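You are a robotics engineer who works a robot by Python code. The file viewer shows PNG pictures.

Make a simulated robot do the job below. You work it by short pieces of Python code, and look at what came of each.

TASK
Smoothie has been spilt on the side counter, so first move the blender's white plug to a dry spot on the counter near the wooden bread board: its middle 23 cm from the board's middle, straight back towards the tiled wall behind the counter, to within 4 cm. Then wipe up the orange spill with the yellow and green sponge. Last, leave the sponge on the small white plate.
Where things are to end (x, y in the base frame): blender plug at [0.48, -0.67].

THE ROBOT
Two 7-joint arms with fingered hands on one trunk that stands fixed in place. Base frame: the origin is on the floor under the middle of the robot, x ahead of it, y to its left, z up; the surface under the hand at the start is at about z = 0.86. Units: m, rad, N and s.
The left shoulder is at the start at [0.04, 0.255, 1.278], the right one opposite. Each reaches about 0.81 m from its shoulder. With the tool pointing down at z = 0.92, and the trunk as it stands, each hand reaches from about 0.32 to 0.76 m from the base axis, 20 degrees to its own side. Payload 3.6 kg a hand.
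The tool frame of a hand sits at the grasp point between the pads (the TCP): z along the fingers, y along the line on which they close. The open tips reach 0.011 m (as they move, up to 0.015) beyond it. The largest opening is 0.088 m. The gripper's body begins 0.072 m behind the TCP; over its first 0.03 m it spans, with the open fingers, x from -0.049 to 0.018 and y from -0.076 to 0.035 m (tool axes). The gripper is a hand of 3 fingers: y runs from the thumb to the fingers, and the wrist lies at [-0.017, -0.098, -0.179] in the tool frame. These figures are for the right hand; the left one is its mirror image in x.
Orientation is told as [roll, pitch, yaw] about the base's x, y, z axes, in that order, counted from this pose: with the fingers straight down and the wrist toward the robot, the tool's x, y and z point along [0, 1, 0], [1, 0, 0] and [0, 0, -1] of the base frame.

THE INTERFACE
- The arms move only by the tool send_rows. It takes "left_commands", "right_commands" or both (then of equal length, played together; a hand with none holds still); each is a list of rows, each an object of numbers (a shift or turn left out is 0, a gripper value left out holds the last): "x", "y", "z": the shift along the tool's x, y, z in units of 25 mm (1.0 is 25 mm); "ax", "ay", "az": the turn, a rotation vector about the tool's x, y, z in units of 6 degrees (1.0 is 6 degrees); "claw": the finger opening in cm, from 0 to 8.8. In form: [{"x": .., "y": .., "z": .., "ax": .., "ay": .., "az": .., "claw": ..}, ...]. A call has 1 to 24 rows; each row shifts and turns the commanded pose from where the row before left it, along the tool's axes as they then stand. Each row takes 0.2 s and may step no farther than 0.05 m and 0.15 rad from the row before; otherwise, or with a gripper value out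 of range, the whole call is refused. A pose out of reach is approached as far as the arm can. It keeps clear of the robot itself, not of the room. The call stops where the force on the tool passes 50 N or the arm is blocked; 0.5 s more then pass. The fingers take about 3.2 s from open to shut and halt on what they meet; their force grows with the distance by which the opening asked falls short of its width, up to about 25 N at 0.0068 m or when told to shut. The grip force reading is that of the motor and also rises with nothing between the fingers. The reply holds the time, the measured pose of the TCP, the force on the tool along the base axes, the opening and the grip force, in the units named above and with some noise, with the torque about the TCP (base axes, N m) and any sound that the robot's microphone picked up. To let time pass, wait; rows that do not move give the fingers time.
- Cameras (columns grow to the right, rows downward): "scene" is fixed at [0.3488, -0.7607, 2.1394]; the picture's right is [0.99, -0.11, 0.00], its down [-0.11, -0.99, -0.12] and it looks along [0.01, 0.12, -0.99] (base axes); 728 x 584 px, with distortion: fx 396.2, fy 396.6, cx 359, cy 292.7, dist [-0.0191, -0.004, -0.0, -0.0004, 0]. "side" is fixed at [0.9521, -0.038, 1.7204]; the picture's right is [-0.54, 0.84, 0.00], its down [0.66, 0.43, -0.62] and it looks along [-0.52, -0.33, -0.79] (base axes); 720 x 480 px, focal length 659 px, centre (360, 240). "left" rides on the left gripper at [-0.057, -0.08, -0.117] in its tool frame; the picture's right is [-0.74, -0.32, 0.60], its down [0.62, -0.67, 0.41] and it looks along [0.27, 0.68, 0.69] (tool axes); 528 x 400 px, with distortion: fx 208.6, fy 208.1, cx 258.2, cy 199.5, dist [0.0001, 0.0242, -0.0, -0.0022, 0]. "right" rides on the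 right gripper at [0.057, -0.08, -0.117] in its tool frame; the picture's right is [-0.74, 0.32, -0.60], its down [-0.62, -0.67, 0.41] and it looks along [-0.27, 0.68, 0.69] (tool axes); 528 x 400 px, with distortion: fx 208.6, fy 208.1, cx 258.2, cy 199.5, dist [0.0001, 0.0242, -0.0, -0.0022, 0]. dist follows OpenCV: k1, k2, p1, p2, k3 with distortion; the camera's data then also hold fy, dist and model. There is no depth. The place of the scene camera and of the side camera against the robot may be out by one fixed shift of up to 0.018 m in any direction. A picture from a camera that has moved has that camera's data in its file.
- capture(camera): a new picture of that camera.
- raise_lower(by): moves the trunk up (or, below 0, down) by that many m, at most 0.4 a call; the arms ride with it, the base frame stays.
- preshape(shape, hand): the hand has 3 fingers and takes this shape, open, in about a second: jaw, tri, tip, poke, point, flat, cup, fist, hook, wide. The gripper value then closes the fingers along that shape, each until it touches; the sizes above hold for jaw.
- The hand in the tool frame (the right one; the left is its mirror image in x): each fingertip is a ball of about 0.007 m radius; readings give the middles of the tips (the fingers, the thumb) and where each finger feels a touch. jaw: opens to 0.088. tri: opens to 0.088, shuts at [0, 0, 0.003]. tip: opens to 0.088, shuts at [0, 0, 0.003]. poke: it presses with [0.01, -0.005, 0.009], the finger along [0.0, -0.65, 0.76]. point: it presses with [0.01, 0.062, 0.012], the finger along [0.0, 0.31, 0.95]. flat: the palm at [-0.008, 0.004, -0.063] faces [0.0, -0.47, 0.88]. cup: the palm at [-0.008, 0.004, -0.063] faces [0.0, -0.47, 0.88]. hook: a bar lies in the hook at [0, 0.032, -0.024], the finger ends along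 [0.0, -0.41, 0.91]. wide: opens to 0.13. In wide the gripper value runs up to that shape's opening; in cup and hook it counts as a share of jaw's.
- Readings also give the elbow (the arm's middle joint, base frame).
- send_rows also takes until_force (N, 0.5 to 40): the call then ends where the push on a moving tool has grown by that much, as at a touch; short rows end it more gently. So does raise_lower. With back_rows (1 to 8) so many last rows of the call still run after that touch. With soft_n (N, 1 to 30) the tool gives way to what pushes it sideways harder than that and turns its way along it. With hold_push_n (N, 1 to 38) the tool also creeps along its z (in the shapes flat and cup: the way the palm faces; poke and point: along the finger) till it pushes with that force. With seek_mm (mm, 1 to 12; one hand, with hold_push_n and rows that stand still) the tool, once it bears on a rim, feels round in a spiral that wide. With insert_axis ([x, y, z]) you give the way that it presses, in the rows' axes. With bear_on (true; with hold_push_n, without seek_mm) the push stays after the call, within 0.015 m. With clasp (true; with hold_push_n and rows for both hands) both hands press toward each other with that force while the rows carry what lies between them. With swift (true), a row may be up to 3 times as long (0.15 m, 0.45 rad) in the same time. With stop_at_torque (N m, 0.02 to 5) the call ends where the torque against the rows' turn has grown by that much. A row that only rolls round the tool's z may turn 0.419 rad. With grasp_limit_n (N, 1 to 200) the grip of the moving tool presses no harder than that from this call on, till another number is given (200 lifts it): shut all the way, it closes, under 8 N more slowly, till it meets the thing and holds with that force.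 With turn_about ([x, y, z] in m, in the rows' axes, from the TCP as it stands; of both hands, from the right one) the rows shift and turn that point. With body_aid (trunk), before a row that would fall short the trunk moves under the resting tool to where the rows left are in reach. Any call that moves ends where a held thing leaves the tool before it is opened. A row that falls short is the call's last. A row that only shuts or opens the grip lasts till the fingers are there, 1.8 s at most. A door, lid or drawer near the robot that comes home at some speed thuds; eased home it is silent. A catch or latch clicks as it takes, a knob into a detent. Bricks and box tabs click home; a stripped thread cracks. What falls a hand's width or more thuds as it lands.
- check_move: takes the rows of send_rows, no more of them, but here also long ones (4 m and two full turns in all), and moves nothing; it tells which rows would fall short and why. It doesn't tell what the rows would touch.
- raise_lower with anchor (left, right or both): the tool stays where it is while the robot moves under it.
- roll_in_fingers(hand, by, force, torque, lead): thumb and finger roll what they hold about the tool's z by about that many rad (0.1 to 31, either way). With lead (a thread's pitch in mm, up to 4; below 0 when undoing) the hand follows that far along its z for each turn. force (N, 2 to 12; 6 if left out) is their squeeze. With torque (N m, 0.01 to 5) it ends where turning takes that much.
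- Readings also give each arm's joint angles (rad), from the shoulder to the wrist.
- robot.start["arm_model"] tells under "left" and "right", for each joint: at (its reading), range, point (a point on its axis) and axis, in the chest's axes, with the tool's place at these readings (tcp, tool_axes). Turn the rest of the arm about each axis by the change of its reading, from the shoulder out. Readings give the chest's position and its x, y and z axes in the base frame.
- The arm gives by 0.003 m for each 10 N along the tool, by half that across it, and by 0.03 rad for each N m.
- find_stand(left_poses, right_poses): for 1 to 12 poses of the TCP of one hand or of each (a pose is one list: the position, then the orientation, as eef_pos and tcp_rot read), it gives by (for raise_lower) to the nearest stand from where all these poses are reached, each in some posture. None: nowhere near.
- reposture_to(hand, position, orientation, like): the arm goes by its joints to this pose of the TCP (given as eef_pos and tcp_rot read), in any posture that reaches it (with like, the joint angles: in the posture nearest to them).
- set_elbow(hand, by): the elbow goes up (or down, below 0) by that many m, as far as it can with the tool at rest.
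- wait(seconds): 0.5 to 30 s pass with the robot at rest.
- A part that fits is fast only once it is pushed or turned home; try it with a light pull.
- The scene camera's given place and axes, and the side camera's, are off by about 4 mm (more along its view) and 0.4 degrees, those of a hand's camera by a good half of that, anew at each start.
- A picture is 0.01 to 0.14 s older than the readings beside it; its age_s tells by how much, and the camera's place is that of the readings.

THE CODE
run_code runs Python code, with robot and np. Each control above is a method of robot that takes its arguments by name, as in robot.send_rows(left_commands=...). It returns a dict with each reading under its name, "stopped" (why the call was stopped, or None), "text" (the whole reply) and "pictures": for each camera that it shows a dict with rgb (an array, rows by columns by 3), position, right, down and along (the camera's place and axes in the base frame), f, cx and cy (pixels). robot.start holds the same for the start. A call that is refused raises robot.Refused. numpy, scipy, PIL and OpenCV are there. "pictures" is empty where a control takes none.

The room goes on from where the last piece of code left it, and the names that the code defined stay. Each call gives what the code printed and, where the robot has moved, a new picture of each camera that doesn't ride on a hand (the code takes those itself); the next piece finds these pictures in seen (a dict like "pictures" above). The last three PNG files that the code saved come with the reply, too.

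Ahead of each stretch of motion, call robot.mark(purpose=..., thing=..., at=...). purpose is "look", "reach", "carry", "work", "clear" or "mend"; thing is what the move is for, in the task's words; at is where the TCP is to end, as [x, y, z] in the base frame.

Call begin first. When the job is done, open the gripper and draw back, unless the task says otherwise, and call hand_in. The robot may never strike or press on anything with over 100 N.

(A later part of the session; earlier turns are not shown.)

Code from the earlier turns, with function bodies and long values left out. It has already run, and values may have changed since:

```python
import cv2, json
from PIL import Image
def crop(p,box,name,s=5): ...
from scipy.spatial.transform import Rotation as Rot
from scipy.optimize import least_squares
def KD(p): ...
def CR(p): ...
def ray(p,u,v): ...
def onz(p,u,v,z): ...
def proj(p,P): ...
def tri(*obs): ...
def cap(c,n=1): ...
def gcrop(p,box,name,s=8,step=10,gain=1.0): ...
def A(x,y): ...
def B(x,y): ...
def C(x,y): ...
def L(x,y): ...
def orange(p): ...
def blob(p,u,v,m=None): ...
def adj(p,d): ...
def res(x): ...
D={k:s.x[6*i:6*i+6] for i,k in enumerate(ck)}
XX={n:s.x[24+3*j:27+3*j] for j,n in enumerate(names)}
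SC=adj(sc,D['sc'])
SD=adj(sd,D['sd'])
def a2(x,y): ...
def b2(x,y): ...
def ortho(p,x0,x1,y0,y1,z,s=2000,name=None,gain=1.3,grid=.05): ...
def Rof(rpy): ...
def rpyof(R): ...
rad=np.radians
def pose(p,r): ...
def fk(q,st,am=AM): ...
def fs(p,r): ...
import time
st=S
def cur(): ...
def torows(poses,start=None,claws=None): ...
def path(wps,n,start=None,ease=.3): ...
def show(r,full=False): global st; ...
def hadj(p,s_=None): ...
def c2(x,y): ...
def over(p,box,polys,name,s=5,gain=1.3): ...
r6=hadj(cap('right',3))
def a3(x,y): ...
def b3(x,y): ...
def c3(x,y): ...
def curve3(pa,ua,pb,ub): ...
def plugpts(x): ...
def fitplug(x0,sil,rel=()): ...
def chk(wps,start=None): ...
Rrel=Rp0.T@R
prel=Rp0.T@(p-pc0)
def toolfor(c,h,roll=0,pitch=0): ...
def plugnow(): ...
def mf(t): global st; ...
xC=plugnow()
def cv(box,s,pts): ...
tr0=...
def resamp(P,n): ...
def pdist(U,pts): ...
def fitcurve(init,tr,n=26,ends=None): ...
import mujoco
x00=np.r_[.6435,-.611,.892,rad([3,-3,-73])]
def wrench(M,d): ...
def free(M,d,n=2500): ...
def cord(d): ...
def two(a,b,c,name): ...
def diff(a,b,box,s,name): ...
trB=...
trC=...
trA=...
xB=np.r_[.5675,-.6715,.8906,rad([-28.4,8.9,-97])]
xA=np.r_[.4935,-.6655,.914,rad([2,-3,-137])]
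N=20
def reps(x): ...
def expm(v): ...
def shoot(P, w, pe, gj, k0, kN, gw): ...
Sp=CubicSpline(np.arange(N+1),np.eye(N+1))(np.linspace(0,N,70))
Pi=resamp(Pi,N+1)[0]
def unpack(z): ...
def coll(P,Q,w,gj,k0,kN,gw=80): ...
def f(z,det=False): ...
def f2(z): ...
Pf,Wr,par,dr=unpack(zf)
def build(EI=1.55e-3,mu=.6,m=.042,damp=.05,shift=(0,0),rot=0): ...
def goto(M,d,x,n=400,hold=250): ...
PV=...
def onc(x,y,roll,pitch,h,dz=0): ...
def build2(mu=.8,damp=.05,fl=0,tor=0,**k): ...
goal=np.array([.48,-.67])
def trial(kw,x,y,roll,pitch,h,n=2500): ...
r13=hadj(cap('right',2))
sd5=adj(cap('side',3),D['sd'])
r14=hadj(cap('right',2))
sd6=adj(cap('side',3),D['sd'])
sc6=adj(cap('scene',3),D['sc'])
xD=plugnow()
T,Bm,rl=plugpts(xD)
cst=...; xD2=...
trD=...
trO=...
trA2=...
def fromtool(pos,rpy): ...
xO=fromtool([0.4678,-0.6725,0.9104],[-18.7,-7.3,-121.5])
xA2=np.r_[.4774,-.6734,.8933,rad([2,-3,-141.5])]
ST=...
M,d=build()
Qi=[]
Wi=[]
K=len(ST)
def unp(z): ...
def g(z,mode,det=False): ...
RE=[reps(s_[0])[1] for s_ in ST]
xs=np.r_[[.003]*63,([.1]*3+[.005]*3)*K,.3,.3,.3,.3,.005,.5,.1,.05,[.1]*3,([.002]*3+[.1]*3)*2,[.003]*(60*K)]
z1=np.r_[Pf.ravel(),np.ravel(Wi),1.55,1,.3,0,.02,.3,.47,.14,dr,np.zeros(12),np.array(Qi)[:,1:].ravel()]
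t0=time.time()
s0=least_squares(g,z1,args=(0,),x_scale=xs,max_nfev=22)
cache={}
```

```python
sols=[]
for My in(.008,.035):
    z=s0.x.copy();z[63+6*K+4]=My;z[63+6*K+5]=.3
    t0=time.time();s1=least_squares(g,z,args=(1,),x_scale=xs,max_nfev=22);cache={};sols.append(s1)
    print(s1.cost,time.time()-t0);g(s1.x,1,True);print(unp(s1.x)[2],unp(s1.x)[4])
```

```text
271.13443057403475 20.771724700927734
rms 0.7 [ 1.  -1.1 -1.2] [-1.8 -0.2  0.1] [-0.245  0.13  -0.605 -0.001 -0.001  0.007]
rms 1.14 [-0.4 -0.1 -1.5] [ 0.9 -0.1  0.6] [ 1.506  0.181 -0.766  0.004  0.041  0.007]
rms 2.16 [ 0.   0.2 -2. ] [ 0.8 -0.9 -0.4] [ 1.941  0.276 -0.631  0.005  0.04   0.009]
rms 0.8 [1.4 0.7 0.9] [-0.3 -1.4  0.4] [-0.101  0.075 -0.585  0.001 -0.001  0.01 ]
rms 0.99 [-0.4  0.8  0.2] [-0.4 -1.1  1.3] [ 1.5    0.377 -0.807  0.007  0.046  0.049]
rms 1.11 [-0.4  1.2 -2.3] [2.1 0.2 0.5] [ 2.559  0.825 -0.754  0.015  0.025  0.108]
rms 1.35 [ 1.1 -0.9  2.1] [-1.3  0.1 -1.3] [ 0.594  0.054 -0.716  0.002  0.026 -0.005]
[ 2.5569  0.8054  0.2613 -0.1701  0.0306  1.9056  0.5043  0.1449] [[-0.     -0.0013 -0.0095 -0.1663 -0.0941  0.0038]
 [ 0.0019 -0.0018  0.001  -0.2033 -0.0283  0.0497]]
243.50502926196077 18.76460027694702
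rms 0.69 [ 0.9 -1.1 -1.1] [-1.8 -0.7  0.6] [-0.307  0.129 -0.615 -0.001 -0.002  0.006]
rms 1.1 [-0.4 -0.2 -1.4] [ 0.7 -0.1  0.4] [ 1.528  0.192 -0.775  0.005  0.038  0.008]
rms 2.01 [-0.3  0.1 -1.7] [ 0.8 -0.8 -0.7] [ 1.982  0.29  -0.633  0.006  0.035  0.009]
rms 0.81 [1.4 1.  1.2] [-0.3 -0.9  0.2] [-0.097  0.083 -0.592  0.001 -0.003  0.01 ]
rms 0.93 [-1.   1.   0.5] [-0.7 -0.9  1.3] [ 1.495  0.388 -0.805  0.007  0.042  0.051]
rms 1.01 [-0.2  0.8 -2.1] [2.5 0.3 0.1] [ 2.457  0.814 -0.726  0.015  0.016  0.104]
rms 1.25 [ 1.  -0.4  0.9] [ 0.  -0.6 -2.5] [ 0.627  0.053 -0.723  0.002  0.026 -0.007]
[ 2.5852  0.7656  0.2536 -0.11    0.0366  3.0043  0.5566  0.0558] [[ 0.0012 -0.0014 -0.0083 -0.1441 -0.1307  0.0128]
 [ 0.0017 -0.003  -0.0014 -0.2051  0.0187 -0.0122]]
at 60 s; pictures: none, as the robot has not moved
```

```python
z=sols[1].x.copy();z[63+6*K+4]=.043;z[63+6*K+5]=5
t0=time.time();s2=least_squares(g,z,args=(1,),x_scale=xs,max_nfev=60,loss='soft_l1',f_scale=2);cache={}
print(s2.cost,time.time()-t0);csP=g(s2.x,1,True);print(unp(s2.x)[2],unp(s2.x)[4]);print(np.linalg.norm(csP[-1][1],axis=1));print(unp(s2.x)[0][[0,1,-1]],resamp(unp(s2.x)[0],3)[1]);print(csP[-1][0],csP[-2][0])
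```

```text
191.81045225464476 52.7485032081604
rms 0.68 [ 0.9 -1.1 -1.1] [-1.8 -0.3  0.4] [-0.225  0.104 -0.617 -0.001 -0.002  0.005]
rms 1.04 [-0.5  0.  -0.9] [0.4 0.  0.3] [ 1.641  0.195 -0.787  0.005  0.042  0.007]
rms 2.12 [-0.  -0.  -0.7] [ 0.5 -0.5 -0.6] [ 2.068  0.301 -0.644  0.006  0.039  0.008]
rms 0.79 [1.3 0.8 1.1] [ 0.1 -0.8  0.1] [-0.08   0.076 -0.592  0.002 -0.005  0.008]
rms 0.93 [-1.   0.8  0.3] [-0.4 -0.7  1. ] [ 1.499  0.392 -0.801  0.008  0.038  0.051]
rms 1.02 [ 0.1  0.4 -2. ] [3.6 0.5 0.1] [ 2.43   0.811 -0.717  0.017  0.01   0.101]
rms 1.22 [ 0.7 -0.3  0.5] [ 0.2 -0.7 -3.8] [ 0.621  0.05  -0.726  0.003  0.024 -0.007]
[ 2.6486  0.7602  0.1374 -0.1017  0.0378  3.9273  0.5515  0.0856] [[ 0.001  -0.0012 -0.0131 -0.1089 -0.0569  0.0092]
 [ 0.0011 -0.0024 -0.0015 -0.2161  0.027   0.0087]]
[0.0343 0.0034 0.     0.     0.0046 0.0017 0.     0.     0.     0.
 0.     0.     0.     0.     0.     0.0019 0.0062 0.0112 0.0185 0.0256
 0.033 ]
[[ 0.7973 -0.5884  0.8784]
 [ 0.8111 -0.6001  0.871 ]
 [ 0.6456 -0.5538  0.8136]] 0.394691911333861
[[ 0.7973 -0.5884  0.8784]
 [ 0.8099 -0.602   0.8719]
 [ 0.8194 -0.6174  0.8785]
 [ 0.8147 -0.6288  0.8933]
 [ 0.799  -0.6321  0.904 ]
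 [ 0.7807 -0.6307  0.9104]
 [ 0.7617 -0.6272  0.9127]
 [ 0.7425 -0.6253  0.91  ]
 [ 0.7247 -0.6251  0.9022]
 [ 0.7067 -0.6277  0.8952]
 [ 0.6878 -0.6317  0.8953]
 [ 0.6706 -0.6346  0.9035]
 [ 0.6547 -0.6344  0.9147]
 [ 0.639  -0.6287  0.9247]
 [ 0.6229 -0.6204  0.9318]
 [ 0.6046 -0.6139  0.9324]
 [ 0.586  -0.6108  0.9273]
 [ 0.5689 -0.6125  0.9183]
 [ 0.5542 -0.6203  0.9081]
 [ 0.5425 -0.6344  0.903 ]
 [ 0.5251 -0.6438  0.9016]] [[ 0.7973 -0.5884  0.8784]
 [ 0.8088 -0.6029  0.8723]
 [ 0.813  -0.6197  0.8804]
 [ 0.8022 -0.6304  0.8926]
 [ 0.784  -0.6344  0.8985]
 [ 0.7646 -0.6363  0.9009]
 [ 0.745  -0.6379  0.9008]
 [ 0.726  -0.6419  0.8978]
 [ 0.7086 -0.6481  0.8912]
 [ 0.6918 -0.6567  0.8856]
 [ 0.6745 -0.6656  0.8855]
 [ 0.657  -0.6721  0.891 ]
 [ 0.6391 -0.6759  0.8979]
 [ 0.6201 -0.6762  0.9026]
 [ 0.6007 -0.6747  0.905 ]
 [ 0.5812 -0.6757  0.9042]
 [ 0.5621 -0.6784  0.9013]
 [ 0.5435 -0.6823  0.8977]
 [ 0.5248 -0.687   0.8948]
 [ 0.506  -0.6904  0.8965]
 [ 0.4909 -0.678   0.8997]]
at 60 s; pictures: none, as the robot has not moved
```

```python
Pe,dre=Pf.copy(),dr.copy()
Pf=csP[0][0].copy();dr=np.zeros(3)
def qmul(a,b):
    return np.c_[a[:,0]*b[:,0]-(a[:,1:]*b[:,1:]).sum(1),a[:,:1]*b[:,1:]+b[:,:1]*a[:,1:]+a[:,[2,3,1]]*b[:,[3,1,2]]-a[:,[3,1,2]]*b[:,[2,3,1]]]
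class Sim:
    def __init__(s,EI=2.5e-3,My=.045,mu=.6,m=.048,damp=.03):
        global goto
        g_=goto;goto=lambda *a:None
        s.M,s.d=build(EI=EI,mu=mu,m=m,damp=damp);goto=g_
        s.ty=My/s.M.jnt_stiffness.copy();s.ty[0]*=2
    def step(s,n):
        for i in range(max(1,n//10)):
            mujoco.mj_step(s.M,s.d,10)
            q=s.d.qpos.reshape(-1,4);r=s.M.qpos_spring.reshape(-1,4)
            a=2*np.arccos(np.clip(abs((q*r).sum(1)),0,1));k=a>s.ty
            if k.any():
                t=((a-s.ty)/np.maximum(a,1e-9))[k,None];n_=r[k]*(1-t)+q[k]*np.sign((q*r).sum(1))[k,None]*t;r[k]=n_/np.linalg.norm(n_,axis=1)[:,None]
    def go(s,x,n=100,hold=300):
        d=s.d;b=d.body('plug');p0=b.xpos.copy();Ra=Rot.from_matrix(b.xmat.reshape(3,3).copy());v=(Rot.from_euler('xyz',x[3:])*Ra.inv()).as_rotvec();d.eq_active[0]=1
        t=np.linspace(0,1,n)[:,None];Pp=p0+(x[:3]-p0)*t;qs=(Rot.from_rotvec(v*t)*Ra).as_quat()[:,[3,0,1,2]]
        for i in range(n): d.mocap_pos[0]=Pp[i];d.mocap_quat[0]=qs[i];s.step(10)
        s.step(hold);return wrench(s.M,d).round(3)
    def free(s,n=2000):
        s.d.eq_active[0]=0;s.step(n);return free(s.M,s.d,1)
    def save(s): return s.d.qpos.copy(),s.M.qpos_spring.copy()
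    def load(s,v): s.d.qpos[:]=v[0];s.d.qvel[:]=0;s.M.qpos_spring[:]=v[1];mujoco.mj_forward(s.M,s.d)
    def err(s,tr):
        Q=np.r_[cord(s.d),[s.d.body('plug').xpos+s.d.body('plug').xmat.reshape(3,3)@[-.027,0,0]]]
        return np.sqrt(np.mean(np.concatenate([pdist(proj(p,Sp@Q),t)/(1 if p['f']>300 else 2.5) for p,t in tr])**2)).round(1)
    def hist(s,pr=True):
        o=[s.go(xA)[:3],s.err(trA),s.go(onc(.4774,-.6734,0,-5,38.5),40)[:3],s.free()];s.go(xB+[0,0,.004,0,0,0],60)
        o+=[s.go(xC)[:3],s.err(trC),s.go(xO),s.err(trO),s.go(xD)[:3],s.err(trD)]
        if pr: print(*o)
t0=time.time()
for kw in[dict(EI=2.5e-3,My=.045),dict(EI=2.5e-3,My=.055),dict(EI=3e-3,My=.045),dict(EI=3.5e-3,My=.04),dict(EI=2.2e-3,My=.06),dict(EI=3e-3,My=.045,damp=.08),dict(EI=3e-3,My=.045,mu=1)]:
    print(kw);Sim(**kw).hist()
print(time.time()-t0)
```

```text
{'EI': 0.0025, 'My': 0.045}
[ 1.758  0.149 -0.871] 4.1 [ 2.041  0.251 -0.714] [  0.597  -0.658   0.89    0.003 -10.306  89.225] [ 1.447  0.351 -0.761] 2.0 [ 2.358  0.707 -0.771  0.017  0.011  0.109] 1.5 [ 0.911 -0.018 -0.686] 3.8
{'EI': 0.0025, 'My': 0.055}
[ 1.846  0.175 -0.906] 4.3 [ 2.299  0.27  -0.736] [  0.629  -0.649   0.891   0.003 -33.974 108.149] [ 1.663  0.385 -0.796] 1.6 [ 2.614  0.774 -0.8    0.019  0.018  0.124] 2.0 [ 1.152  0.009 -0.712] 3.0
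{'EI': 0.003, 'My': 0.045}
[ 1.902  0.166 -0.89 ] 4.6 [ 2.208  0.281 -0.72 ] [  0.58   -0.653   0.89    0.149 -10.237  79.962] [ 1.532  0.383 -0.766] 2.5 [ 2.505  0.757 -0.775  0.017  0.008  0.115] 2.1 [ 0.803 -0.05  -0.672] 4.4
{'EI': 0.0035, 'My': 0.04}
[ 1.88   0.171 -0.885] 5.6 [ 2.083  0.276 -0.706] [  0.546  -0.655   0.89    0.616 -10.006  62.42 ] [ 1.375  0.364 -0.744] 3.6 [ 2.375  0.725 -0.761  0.015  0.005  0.108] 3.6 [ 0.443 -0.102 -0.631] 5.5
{'EI': 0.0022, 'My': 0.06}
[ 1.715  0.178 -0.902] 5.1 [ 2.138  0.262 -0.748] [  0.632  -0.663   0.89   -0.003 -10.307 111.736] [ 1.563  0.371 -0.813] 1.8 [ 2.447  0.731 -0.816  0.018  0.029  0.12 ] 2.9 [ 1.171  0.048 -0.729] 2.4
{'EI': 0.003, 'My': 0.045, 'damp': 0.08}
[ 1.918  0.167 -0.89 ] 4.8 [ 2.228  0.28  -0.716] [  0.544  -0.651   0.891  -0.005 -15.136  57.498] [ 1.545  0.385 -0.766] 2.7 [ 2.524  0.762 -0.777  0.017  0.008  0.116] 2.4 [ 0.797 -0.051 -0.67 ] 4.3
{'EI': 0.003, 'My': 0.045, 'mu': 1}
[ 1.902  0.166 -0.89 ] 4.6 [ 2.208  0.281 -0.72 ] [  0.548  -0.661   0.891  -0.005 -13.951  62.267] [ 1.532  0.383 -0.766] 2.5 [ 2.505  0.757 -0.775  0.017  0.008  0.115] 2.1 [ 0.803 -0.05  -0.672] 4.4
5.057429790496826
at 60 s; pictures: none, as the robot has not moved
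```

```python
sims=[Sim(EI=3e-3,My=.045,mu=.6),Sim(EI=2.5e-3,My=.043,mu=.6)]
sv=[]
for s_ in sims: s_.hist(False);sv.append(s_.save())
def X(c,ro,pi,h): return np.r_[c,rad([ro,pi,h-180])]
t0=time.time()
for x,h,ro in[(.466,-18,0),(.45,8,0),(.44,8,0),(.43,8,0),(.45,-18,0),(.44,-18,0),(.43,-5,0),(.44,-5,-50),(.44,-5,40),(.46,-50,0)]:
  for s_,v in zip(sims,sv):
    s_.load(v);y=-.67-(.48-x)*.15;w=s_.go(X([x,y,.908],ro,0,h));v2=s_.save();o=[]
    for hh in(5,25):
        s_.load(v2);s_.go(X([.482,-.67,.90],0,-8,hh),60,0);w2=s_.go(onc(.482,-.67,0,-10,hh,.0005),30);a=s_.free()
        o+=[w2[[0,1,4,5]].round(2),a[[0,1]],a[3:].round(0)]
    print(x,h,ro,'T',w[0],*o)
print(time.time()-t0)
```

```text
0.466 -18 0 T 2.502 [ 1.08  0.25 -0.01  0.02] [ 0.515 -0.657] [-0. -9. 23.] [ 1.29  0.12 -0.01 -0.03] [ 0.514 -0.654] [-0. -9. 22.]
0.466 -18 0 T 2.303 [ 1.1   0.26 -0.    0.02] [ 0.528 -0.652] [ -0. -10.  31.] [ 1.3   0.14 -0.   -0.02] [ 0.527 -0.648] [ -0. -10.  32.]
0.45 8 0 T 3.104 [ 0.72  0.23 -0.    0.03] [ 0.502 -0.661] [ -0. -10.  26.] [ 0.89  0.12 -0.   -0.01] [ 0.501 -0.659] [ -0. -10.  25.]
0.45 8 0 T 2.84 [ 0.8   0.24 -0.    0.03] [ 0.514 -0.658] [ -0. -10.  32.] [ 0.95  0.14  0.   -0.01] [ 0.512 -0.655] [ -0. -10.  32.]
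0.44 8 0 T 3.456 [ 0.32  0.18 -0.    0.02] [ 0.488 -0.667] [ -0. -10.  26.] [ 0.43  0.1  -0.   -0.  ] [ 0.486 -0.667] [ -0. -10.  23.]
0.44 8 0 T 3.22 [ 0.47  0.2  -0.    0.03] [ 0.498 -0.665] [ -0. -10.  31.] [ 0.59  0.12  0.   -0.  ] [ 0.495 -0.663] [ -0. -10.  29.]
0.43 8 0 T 3.879 [-0.02  0.14 -0.01  0.02] [ 0.481 -0.665] [ -0. -10.  31.] [ 0.02  0.08 -0.    0.01] [ 0.482 -0.669] [ -0. -10.  31.]
0.43 8 0 T 3.575 [ 0.15  0.17 -0.    0.03] [ 0.487 -0.669] [ -0. -10.  33.] [ 0.22  0.11 -0.    0.01] [ 0.484 -0.669] [ -0. -11.  32.]
0.45 -18 0 T 3.215 [ 0.48  0.17 -0.01  0.02] [ 0.491 -0.665] [ -0. -10.  20.] [ 0.64  0.08 -0.01 -0.01] [ 0.491 -0.665] [ -0. -10.  19.]
0.45 -18 0 T 2.989 [ 0.61  0.2  -0.    0.02] [ 0.502 -0.662] [ -0. -10.  26.] [ 0.77  0.1  -0.   -0.01] [ 0.501 -0.659] [ -0. -10.  26.]
0.44 -18 0 T 3.573 [ 0.08  0.12 -0.01  0.02] [ 0.482 -0.666] [ -0. -10.  23.] [ 0.18  0.06 -0.01 -0.  ] [ 0.483 -0.669] [ -0. -10.  24.]
0.44 -18 0 T 3.304 [ 0.25  0.15 -0.    0.02] [ 0.487 -0.668] [ -0. -10.  26.] [ 0.37  0.09 -0.   -0.  ] [ 0.485 -0.668] [ -0. -10.  24.]
0.43 -5 0 T 3.939 [-0.06  0.13 -0.01  0.02] [ 0.481 -0.664] [ -0. -10.  31.] [-0.04  0.07 -0.    0.01] [ 0.482 -0.668] [ -0. -10.  32.]
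0.43 -5 0 T 3.62 [ 0.11  0.16 -0.    0.03] [ 0.485 -0.669] [ -0. -10.  32.] [ 0.17  0.1  -0.    0.01] [ 0.484 -0.67 ] [ -0. -10.  32.]
0.44 -5 -50 T 3.4 [ 0.28  0.17 -0.01  0.02] [ 0.486 -0.666] [ -0. -10.  25.] [ 0.39  0.09 -0.01 -0.  ] [ 0.485 -0.668] [ -0. -10.  23.]
0.44 -5 -50 T 3.16 [ 0.44  0.2  -0.    0.03] [ 0.497 -0.664] [ -0. -10.  30.] [ 0.56  0.12 -0.   -0.  ] [ 0.495 -0.663] [ -0. -10.  29.]
0.44 -5 40 T 3.487 [ 0.24  0.16 -0.    0.02] [ 0.486 -0.668] [ -0. -10.  26.] [ 0.32  0.08 -0.   -0.  ] [ 0.484 -0.669] [ -0. -10.  24.]
0.44 -5 40 T 3.246 [ 0.38  0.18 -0.    0.03] [ 0.493 -0.667] [ -0. -11.  30.] [ 0.49  0.11  0.   -0.  ] [ 0.49  -0.666] [ -0. -13.  28.]
0.46 -50 0 T 3.498 [ 0.11  0.03 -0.01 -0.01] [ 0.48  -0.676] [-15.  -3.  -3.] [ 0.42 -0.02 -0.01 -0.03] [ 0.487 -0.707] [-63.  -7.   7.]
0.46 -50 0 T 3.233 [ 0.31  0.08 -0.01  0.  ] [ 0.483 -0.67 ] [-3. -9.  4.] [ 0.57  0.01 -0.01 -0.03] [ 0.485 -0.672] [-7. -7.  3.]
14.287835836410522
at 60 s; pictures: none, as the robot has not moved
```

```python
robot.mark(purpose='mend',thing="blender's white plug",at=[.478,-.669,.894])
rows=torows(path([toolfor([.475,-.671,.905],10,0,-3),toolfor([.431,-.678,.906],-3,0,-4)],14,ease=.4))+[{}]*3
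c=robot.check_move(right_commands=rows);print(c['text'][:200])
if 'every row is in reach' in c['text']:
    show(robot.send_rows(right_commands=rows));print(st.get('right_mean force'),st['right_wrist_torque']);xE=plugnow()
    r15=hadj(cap('right',1));sd7=adj(cap('side',2),D['sd'])
    if st['stopped'] is None:
        show(robot.send_rows(right_commands=torows(path([toolfor([.477,-.671,.899],25,0,-9)],9))))
        mf(2)
    r16=hadj(cap('right',2));sd8=adj(cap('side',3),D['sd'])
    Image.fromarray(np.hstack([r15['rgb'],r16['rgb']])).save('b.png')
    crop(np.hstack([sd7['rgb'][130:440,30:260],sd8['rgb'][130:440,30:260]]),(0,0,460,310),'a.png',3)
```

```text
every row is in reach
right fingertips at the last pose, as now bent (base frame): [[0.434, -0.709, 0.907], [0.416, -0.703, 0.912], [0.442, -0.652, 0.903]]
stopped None t 63.5 pos [0.4351, -0.6766, 0.9086] rot [ -14.6   -6.7 -107.1] F [4.7, 1.8, -0.4] w 0.0395 g 18.1 elbow [0.2204, -0.5222, 1.173] q [-0.382, 2.107, 0.145, 1.384, 1.452, -1.614, 1.829]
[4.96, 1.35, -0.69] [0.02, -0.01, 0.08]
stopped None t 66.5 pos [0.4757, -0.6707, 0.9035] rot [-19.7  -7.4 -78.7] F [0.9, 0.7, -0.8] w 0.0395 g 18.3 elbow [0.2243, -0.5174, 1.1743] q [-0.391, 2.124, 0.148, 1.48, 1.276, -1.398, 1.552]
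68.5 [0.4762, -0.6704, 0.9034] mean [0.42, 0.1, -0.59] T [0.0, 0.02, 0.0] left [0.05, 0.13, 0.01]
at 68 s; pictures: scene, side, b.png, a.png
```

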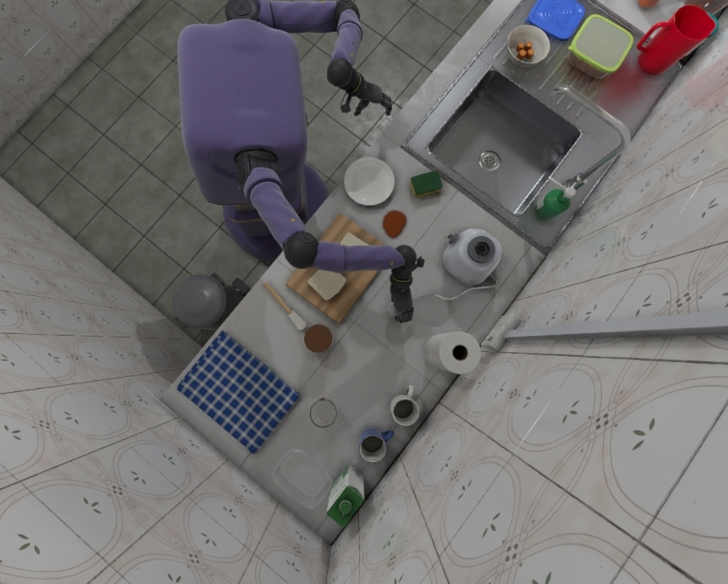

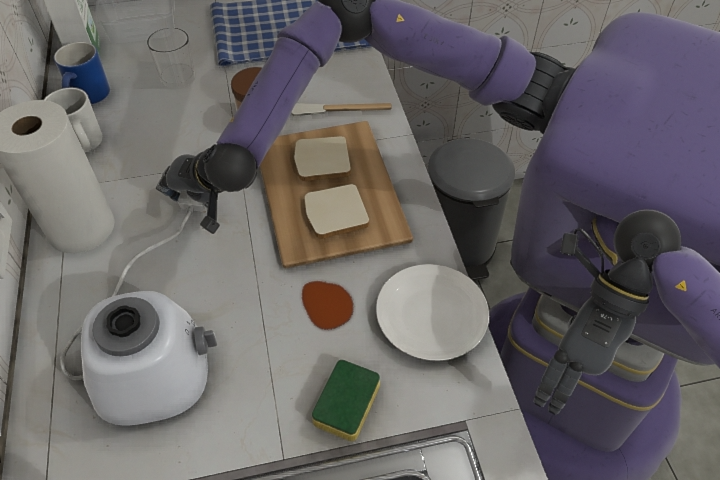

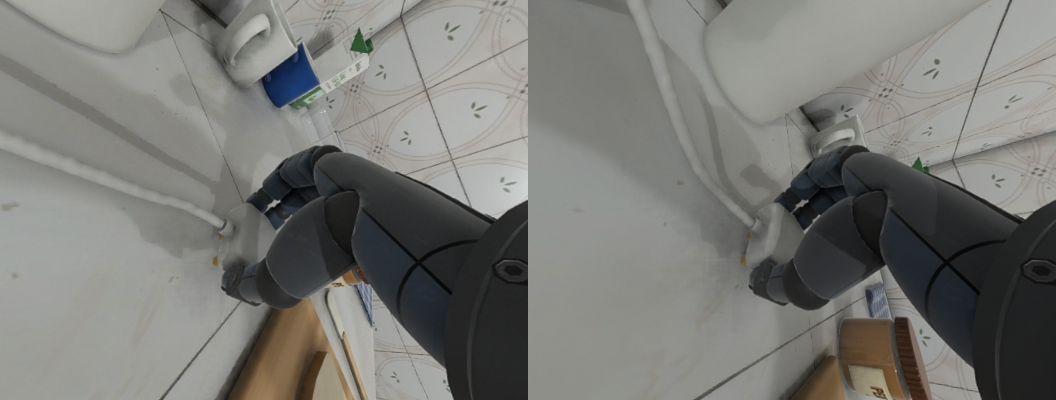

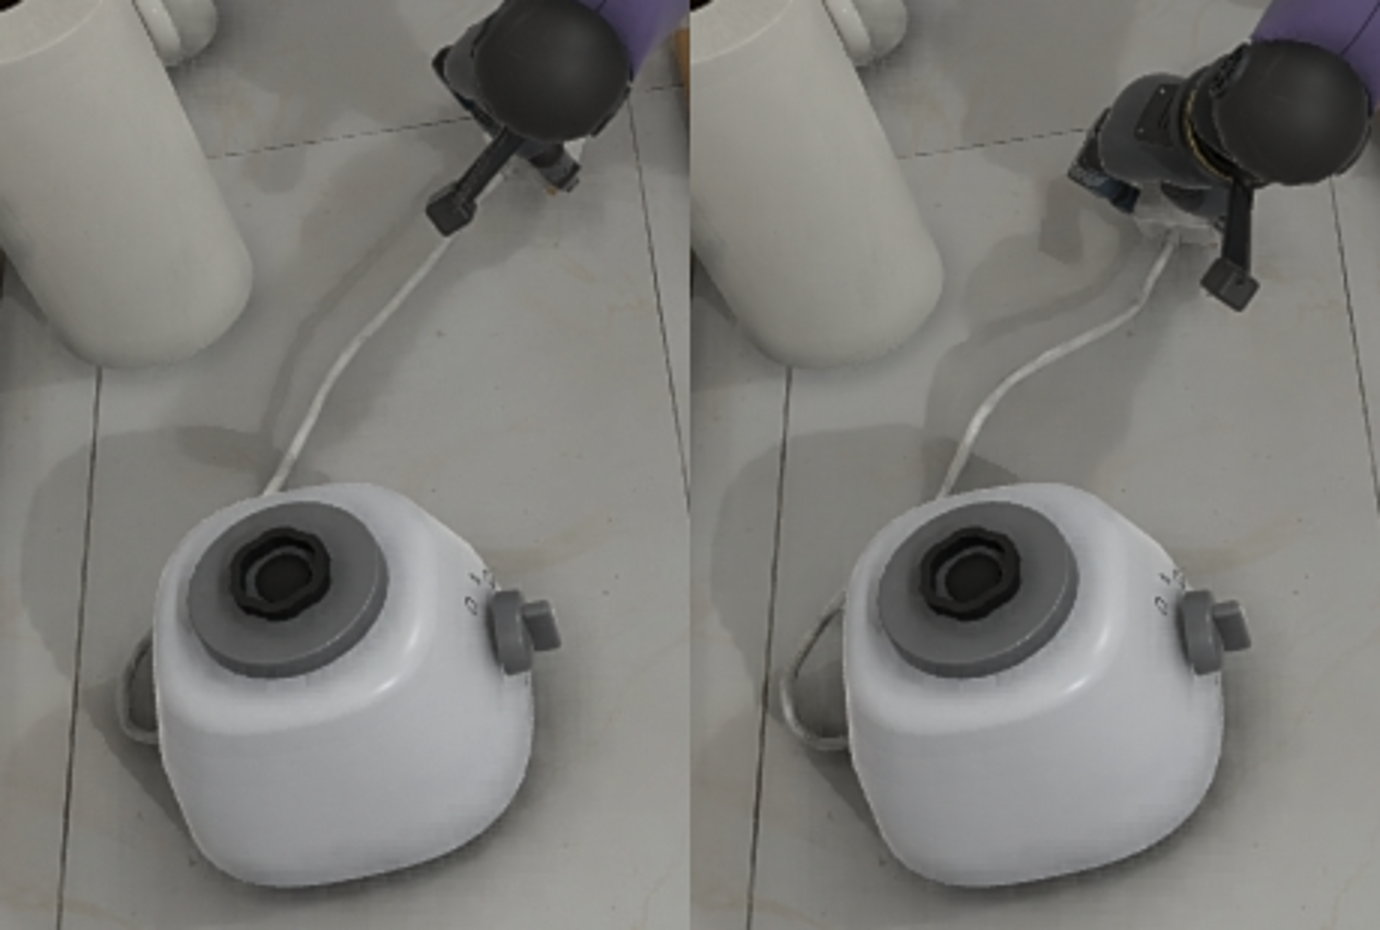

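```python
robot.mark(purpose='carry',thing="blender's white plug",at=[.481,-.669,.892])
show(robot.send_rows(right_commands=torows(path([toolfor([.481,-.67,.893],26,1,-11),toolfor([.482,-.67,.884],26,1,-11)],6,ease=.1))+[{}],until_force=2.5))
print(st['text'].splitlines()[-1])
if st['right_ft_force'][2]>0.3 or 'changed by as much' in st['text']:
    robot.mark(purpose='clear',thing="blender's white plug",at=[.485,-.655,.95])
    show(robot.send_rows(right_commands=[dict(claw=4.5),dict(claw=5.4),dict(claw=6.6)]))
r17=hadj(cap('right',3)); gcrop(r17,(0,0,528,400),'b.png',2,50,1.2)
gcrop(cap('side',3),(30,110,280,400),'a.png',4,20,1.4)
```

```text
stopped stopped in row 7 (right hand): the force on the tool changed by as much as was asked; the commanded pose now lies on the row's line, as far along as the tool got t 70.3 pos [0.4837, -0.6677, 0.8933] rot [-21.7  -9.3 -77.1] F [0.2, 0.3, 0.3] w 0.0388 g 18.0 elbow [0.2425, -0.5106, 1.1733] q [-0.469, 2.162, 0.168, 1.466, 1.264, -1.384, 1.576]
stopped in row 7 (right hand): the force on the tool changed by as much as was asked; the commanded pose now lies on the row's line, as far along as the tool got
stopped None t 71.9 pos [0.4836, -0.6677, 0.8929] rot [-21.6  -9.2 -77.2] F [1.5, 0.0, 0.8] w 0.0659 g 0.1 elbow [0.2423, -0.5095, 1.1753] q [-0.469, 2.161, 0.168, 1.468, 1.264, -1.384, 1.576]
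at 73 s; pictures: scene, side, b.png, a.png
```

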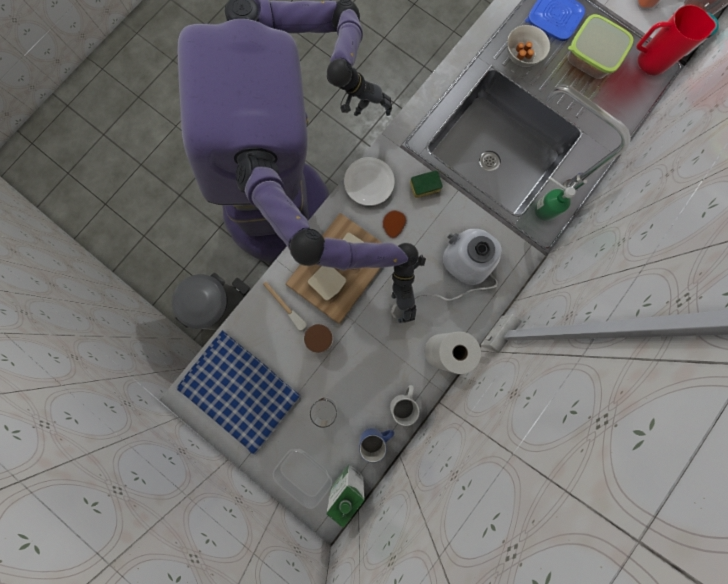

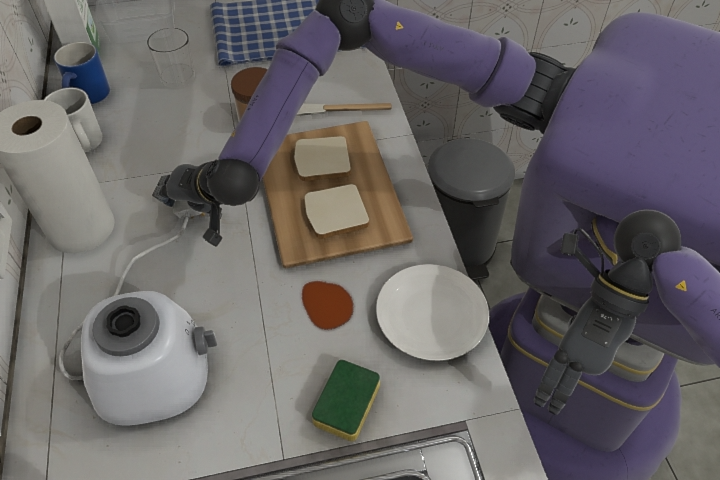

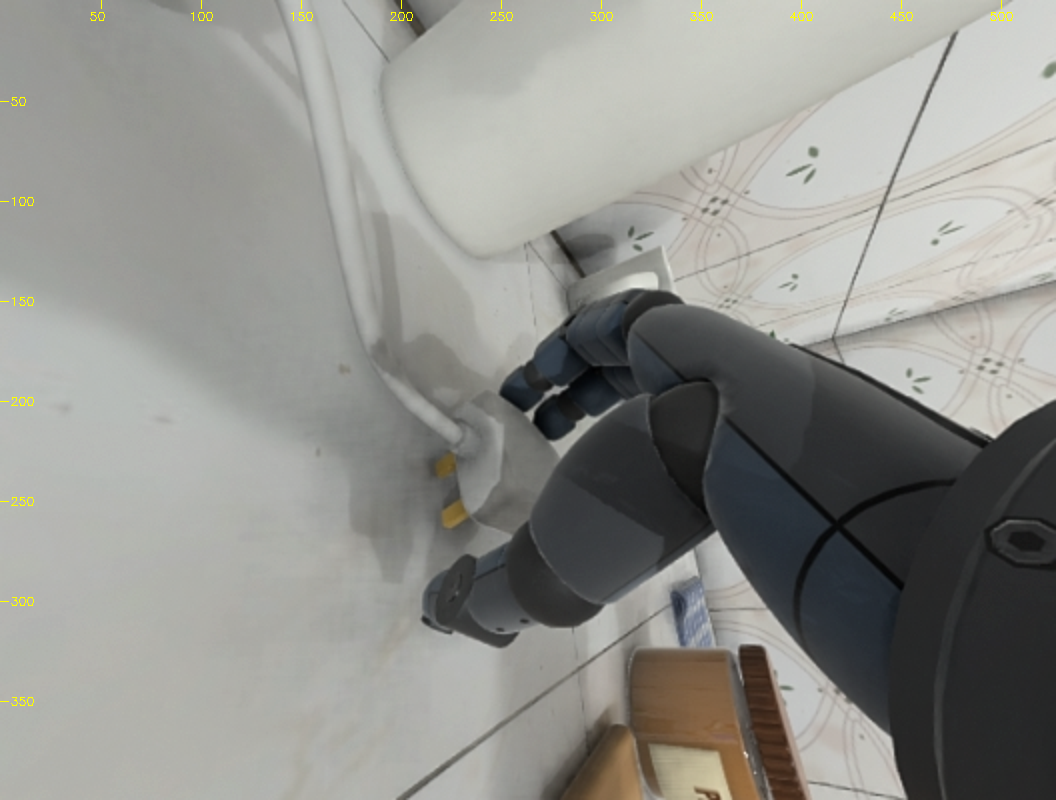

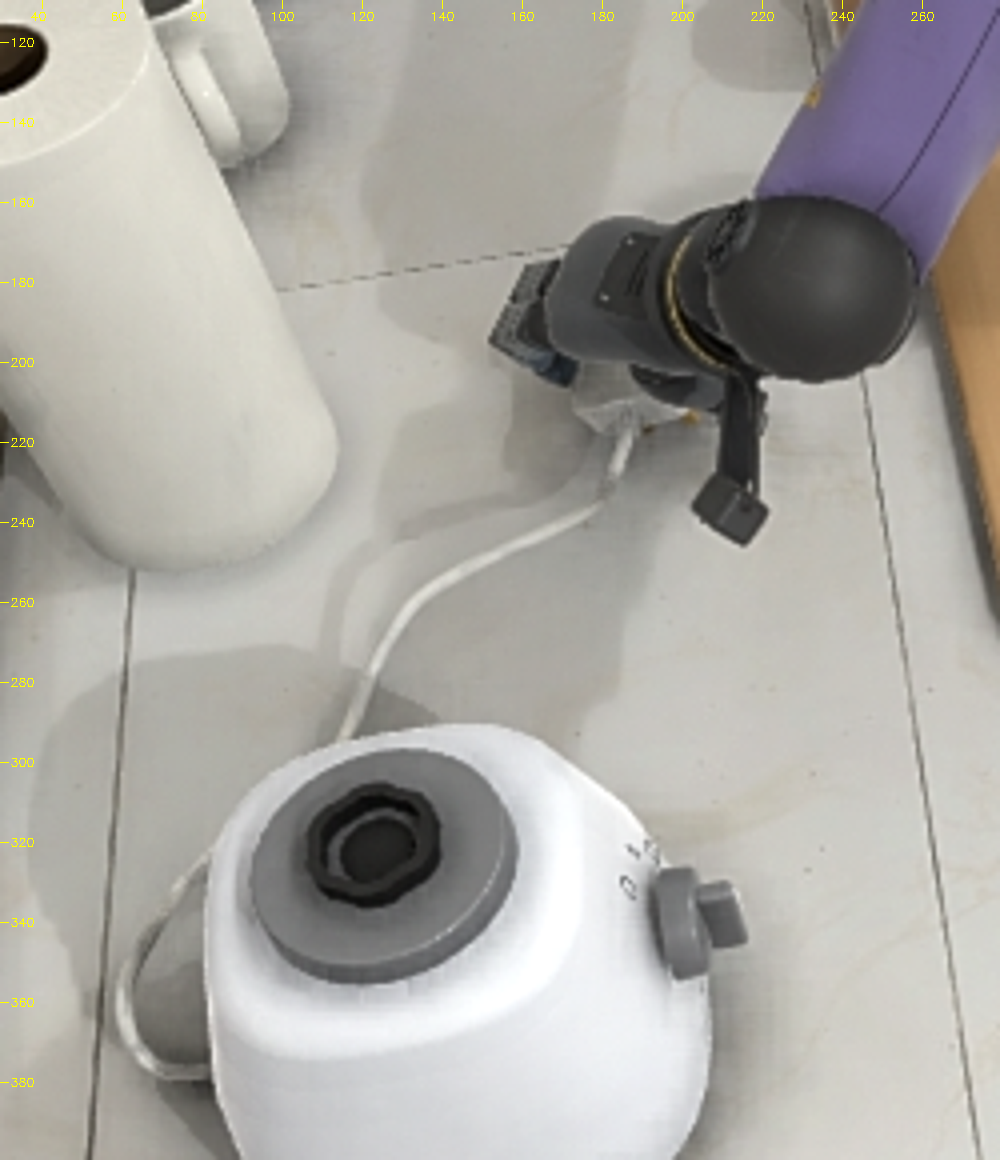

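```python
print(st.get('right_touch'))
m_=np.array([.68,.733,0]);e_=np.array([.733,-.68,0])
def me(m,e,z): return m*m_+e*e_+[0,0,z]
mk=blob(SD,327,303);cc=cv2.findContours(mk.astype(np.uint8),0,1)[0][0][:,0];SP=np.array([onz(SD,a,b,.86) for a,b in cc]);print((SP@m_).min(),(SP@m_).max(),(SP@e_).min(),(SP@e_).max(),XX['board_a']@m_,XX['board_d']@m_)
# plate rim
pa=[A(*k) for k in[(565,71),(719,215),(570,364),(415,220),(460,112),(675,110),(678,320),(458,320)]]
pb=[B(*k) for k in[(752,616),(545,795),(790,1003),(998,822),(605,672),(920,675),(930,952),(612,932)]]
def fp(x):
    P=np.array([onz(SC,*u,x[2]) for u in pa]+[onz(SD,*u,x[2]) for u in pb]);return np.linalg.norm(P[:,:2]-x[:2],axis=1)-x[3]
PLT=least_squares(fp,[.445,-.23,.88,.085]).x;print(PLT,PLT[:3]@m_,PLT[:3]@e_)
SPG=np.array([.6313,-.2624,.882])
pre=[([.482,-.662,.96],[-15,-8,-77]),([.615,-.28,.96],[0,0,-80.5]),(SPG,[0,0,-80.5])]
for yaw in(-110,-120,-133):
    print(yaw,chk(pre+[(me(.16,.633,.9),[0,0,yaw]),(me(.15,.633,.88),[0,0,yaw]),(me(.05,.633,.88),[0,0,yaw]),([.445,-.232,.9],[0,0,-60])])[:400])
print(chk(pre+[(me(.2,.633,.9),[0,0,-20]),(me(.16,.633,.9),[0,0,47]),(me(.15,.633,.88),[0,0,47]),(me(.05,.633,.88),[0,0,47]),([.445,-.232,.9],[0,0,47])]))
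```

```text
None
0.024213277024762215 0.11148604392253629 0.5936356895843534 0.6653954708489191 -0.011362484375308887 -0.011868694249329308
[ 0.444  -0.2313  0.8821  0.0848] 0.1324029090616347 0.4827657659378213
-110 right hand would fall short: row 2, 3, 4 (row 2: joint 2, 6 at its end (1 is at the shoulder); short by 0.015 m and 0.0 rad; another posture of the arm reaches the last pose; with body_aid the robot looks for a place from which the rows are in reach)
-120 right hand would fall short: row 2, 3, 4 (row 2: joint 2, 6 at its end (1 is at the shoulder); short by 0.015 m and 0.0 rad; another posture of the arm reaches the last pose; with body_aid the robot looks for a place from which the rows are in reach)
-133 right hand would fall short: row 2, 3, 4, 5 (row 2: joint 2, 6 at its end (1 is at the shoulder); short by 0.015 m and 0.0 rad; another posture of the arm reaches the last pose; with body_aid the robot looks for a place from which the rows are in reach)
right hand would fall short: row 2, 3, 4 (row 2: joint 2, 6 at its end (1 is at the shoulder); short by 0.015 m and 0.0 rad; another posture of the arm reaches the last pose; with body_aid the robot looks for a place from which the rows are in reach)
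at 73 s; pictures: scene, side
```

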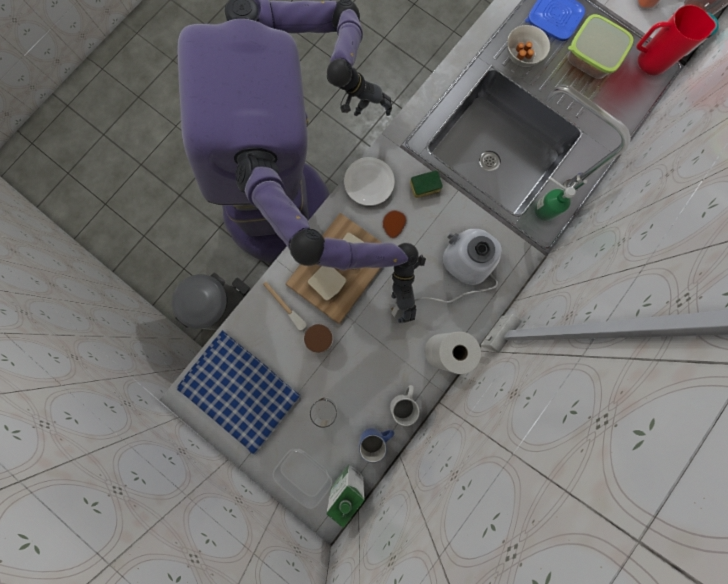

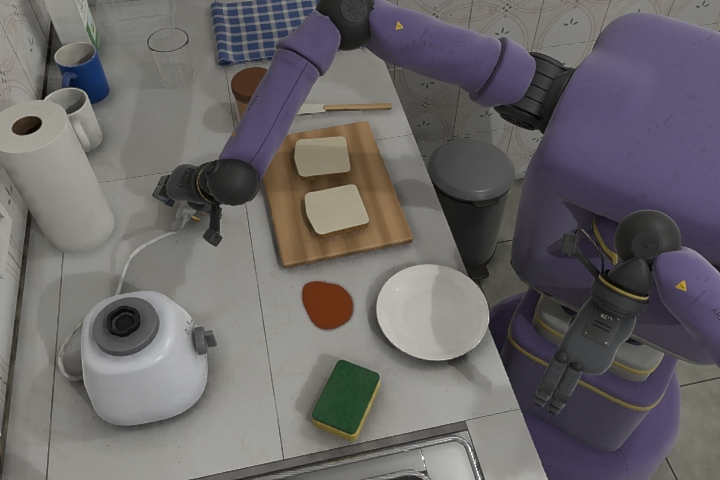

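```python
up=([.482,-.662,.96],[-15,-8,-77])
for ro in(8,14,20):
  pre=[up,([.615,-.28,.95],[ro,0,-80.5]),(SPG,[ro,0,-80.5])]
  for yaw in(-120,-133):
    print(ro,yaw,chk(pre+[(me(.16,.633,.9),[ro,0,yaw]),(me(.15,.633,.88),[ro,0,yaw]),(me(.05,.633,.88),[ro,0,yaw]),([.445,-.232,.9],[ro,0,-80])])[:200])
for ro in(0,-10):
    print('rev',ro,chk([up,([.53,-.45,.98],[0,0,10]),([.625,-.28,.95],[ro,0,99.5]),(SPG,[ro,0,99.5]),(me(.16,.633,.9),[ro,0,47]),(me(.15,.633,.88),[ro,0,47]),(me(.05,.633,.88),[ro,0,47]),([.445,-.232,.9],[ro,0,47])]))
r18=hadj(cap('right',3)); gcrop(r18,(130,120,350,330),'b.png',4,20,1.3)
```

```text
8 -120 right hand would fall short: row 3, 4 (row 3: joint 1, 2 at its end (1 is at the shoulder); short by 0.036 m and 0.0 rad; another posture of the arm reaches the last pose; with body_aid the robot look
8 -133 right hand would fall short: row 3, 4, 5, 6, 7 (row 3: joint 1, 2 at its end (1 is at the shoulder); short by 0.036 m and 0.0 rad; another posture of the arm reaches the last pose; with body_aid the r
14 -120 right hand would fall short: row 3, 4, 5, 6, 7 (row 3: joint 1, 2 at its end (1 is at the shoulder); short by 0.007 m and 0.0 rad; another posture of the arm reaches the last pose; with body_aid the r
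14 -133 right hand would fall short: row 3, 4, 5, 6, 7 (row 3: joint 1, 2 at its end (1 is at the shoulder); short by 0.007 m and 0.0 rad; another posture of the arm reaches the last pose; with body_aid the r
20 -120 right hand would fall short: row 4, 5, 6, 7 (row 4: joint 1, 2, 6, 7 at its end (1 is at the shoulder); short by 0.016 m and 0.14 rad; another posture of the arm reaches the last pose; with body_aid t
20 -133 right hand would fall short: row 4, 5, 6, 7 (row 4: joint 1, 2 at its end (1 is at the shoulder); short by 0.049 m and 0.593 rad; another posture of the arm reaches the last pose; with body_aid the ro
rev 0 every row is in reach
rev -10 every row is in reach
at 73 s; pictures: scene, side, b.png
```

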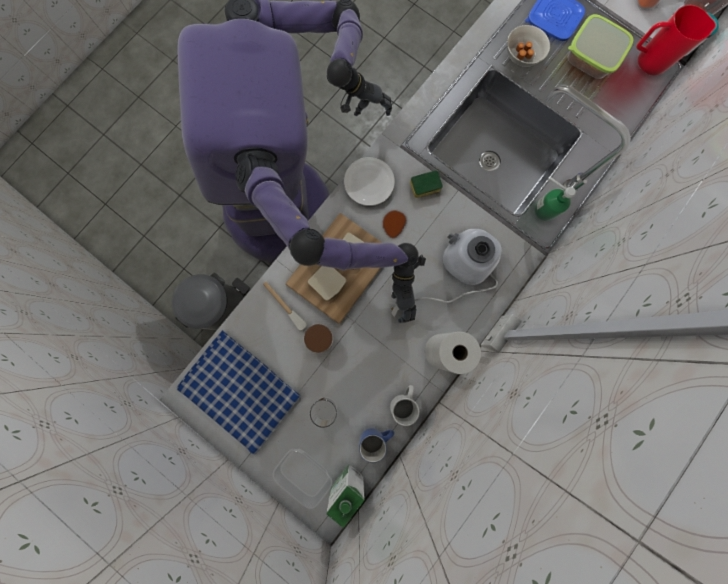

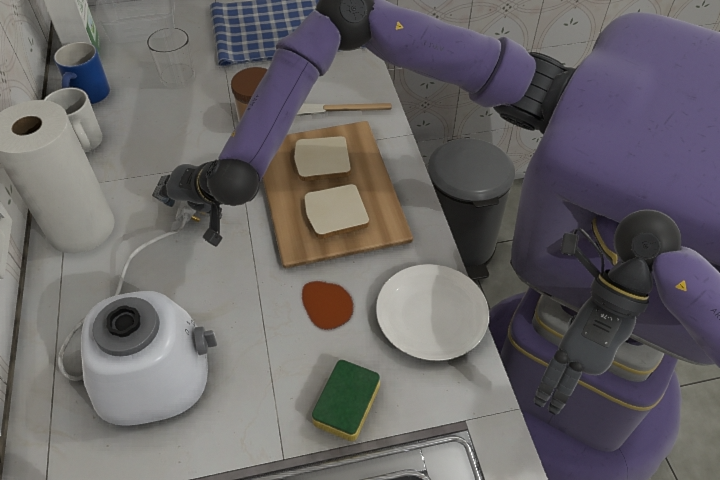

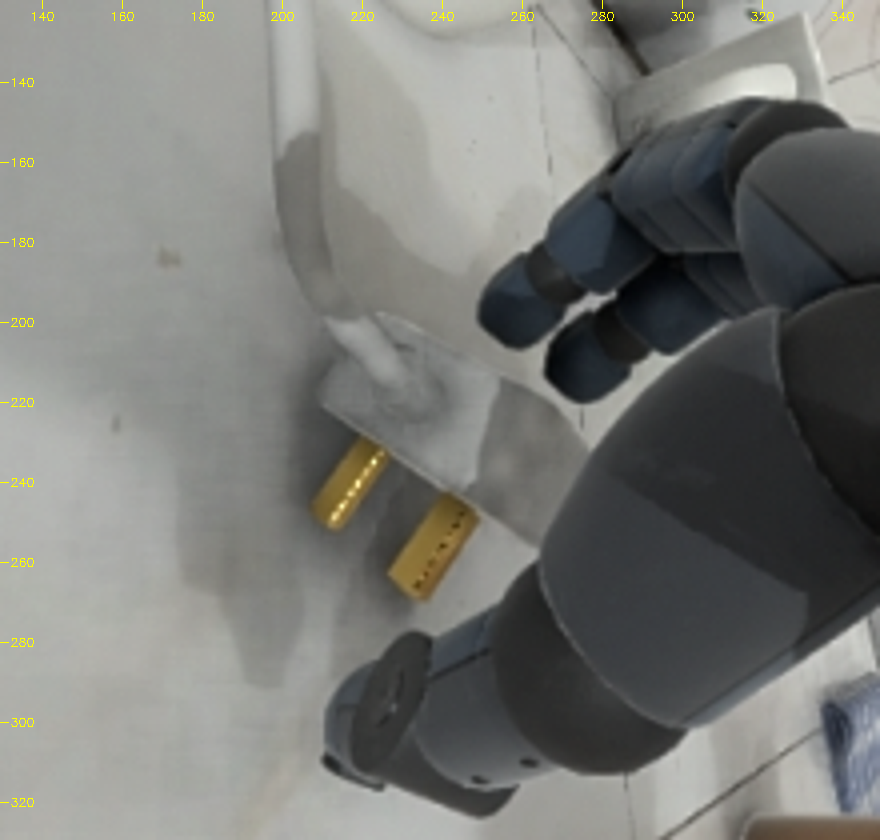

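```python
sd9=adj(cap('side',4),D['sd']);sc9=adj(cap('scene',4),D['sc'])
mp=np.array([[-.0225,.021,-.009],[-.0225,.021,.009],[-.0225,-.02,.009],[-.0225,-.02,-.009],[-.011,.011,-.0275],[-.011,-.011,-.0275],[-.03,0,0]])
uv=cv((130,120),4,[(318,398),(378,313),(498,378),(468,495),(326,520),(406,587),(395,378)])
def fq(x): return (proj(r18,Rot.from_euler('xyz',x[3:]).apply(mp)+x[:3])-uv).ravel()
sq=least_squares(lambda x:np.r_[fq(x),(Rot.from_euler('xyz',x[3:]).apply(PV)[:,2].min()+x[2]-.86)/.0005],np.r_[.495,-.69,.885,rad([-65,0,-154])]);print(sq.x[:3],np.degrees(sq.x[3:]),sq.cost,np.linalg.norm(sq.x[:2]-goal))
T,Bm,rl=plugpts(sq.x);pol=[(T,(255,0,0)),(Bm,(0,0,255)),([rl],(0,255,0))];print(T)
p,R=cur();print([p+R@np.array(t) for t in st['right_fingertips']])
over(r18,(130,120,350,330),pol,'a.png',4);over(sd9,(130,160,250,260),pol,'b.png',7)
```

```text
[ 0.4902 -0.6795  0.8883] [ -53.4114   -2.7969 -147.477 ] 30.81122736505833 0.013911681836919586
[[ 0.508  -0.6637  0.9081]
 [ 0.5041 -0.6638  0.9111]
 [ 0.4864 -0.675   0.9121]
 [ 0.473  -0.6931  0.9023]
 [ 0.4782 -0.7025  0.8878]
 [ 0.4993 -0.6986  0.876 ]
 [ 0.517  -0.6873  0.875 ]
 [ 0.5189 -0.6836  0.8776]]
[array([ 0.5007, -0.7066,  0.8912]), array([ 0.4819, -0.7096,  0.8996]), array([ 0.4742, -0.6282,  0.8844])]
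at 73 s; pictures: a.png, b.png
```

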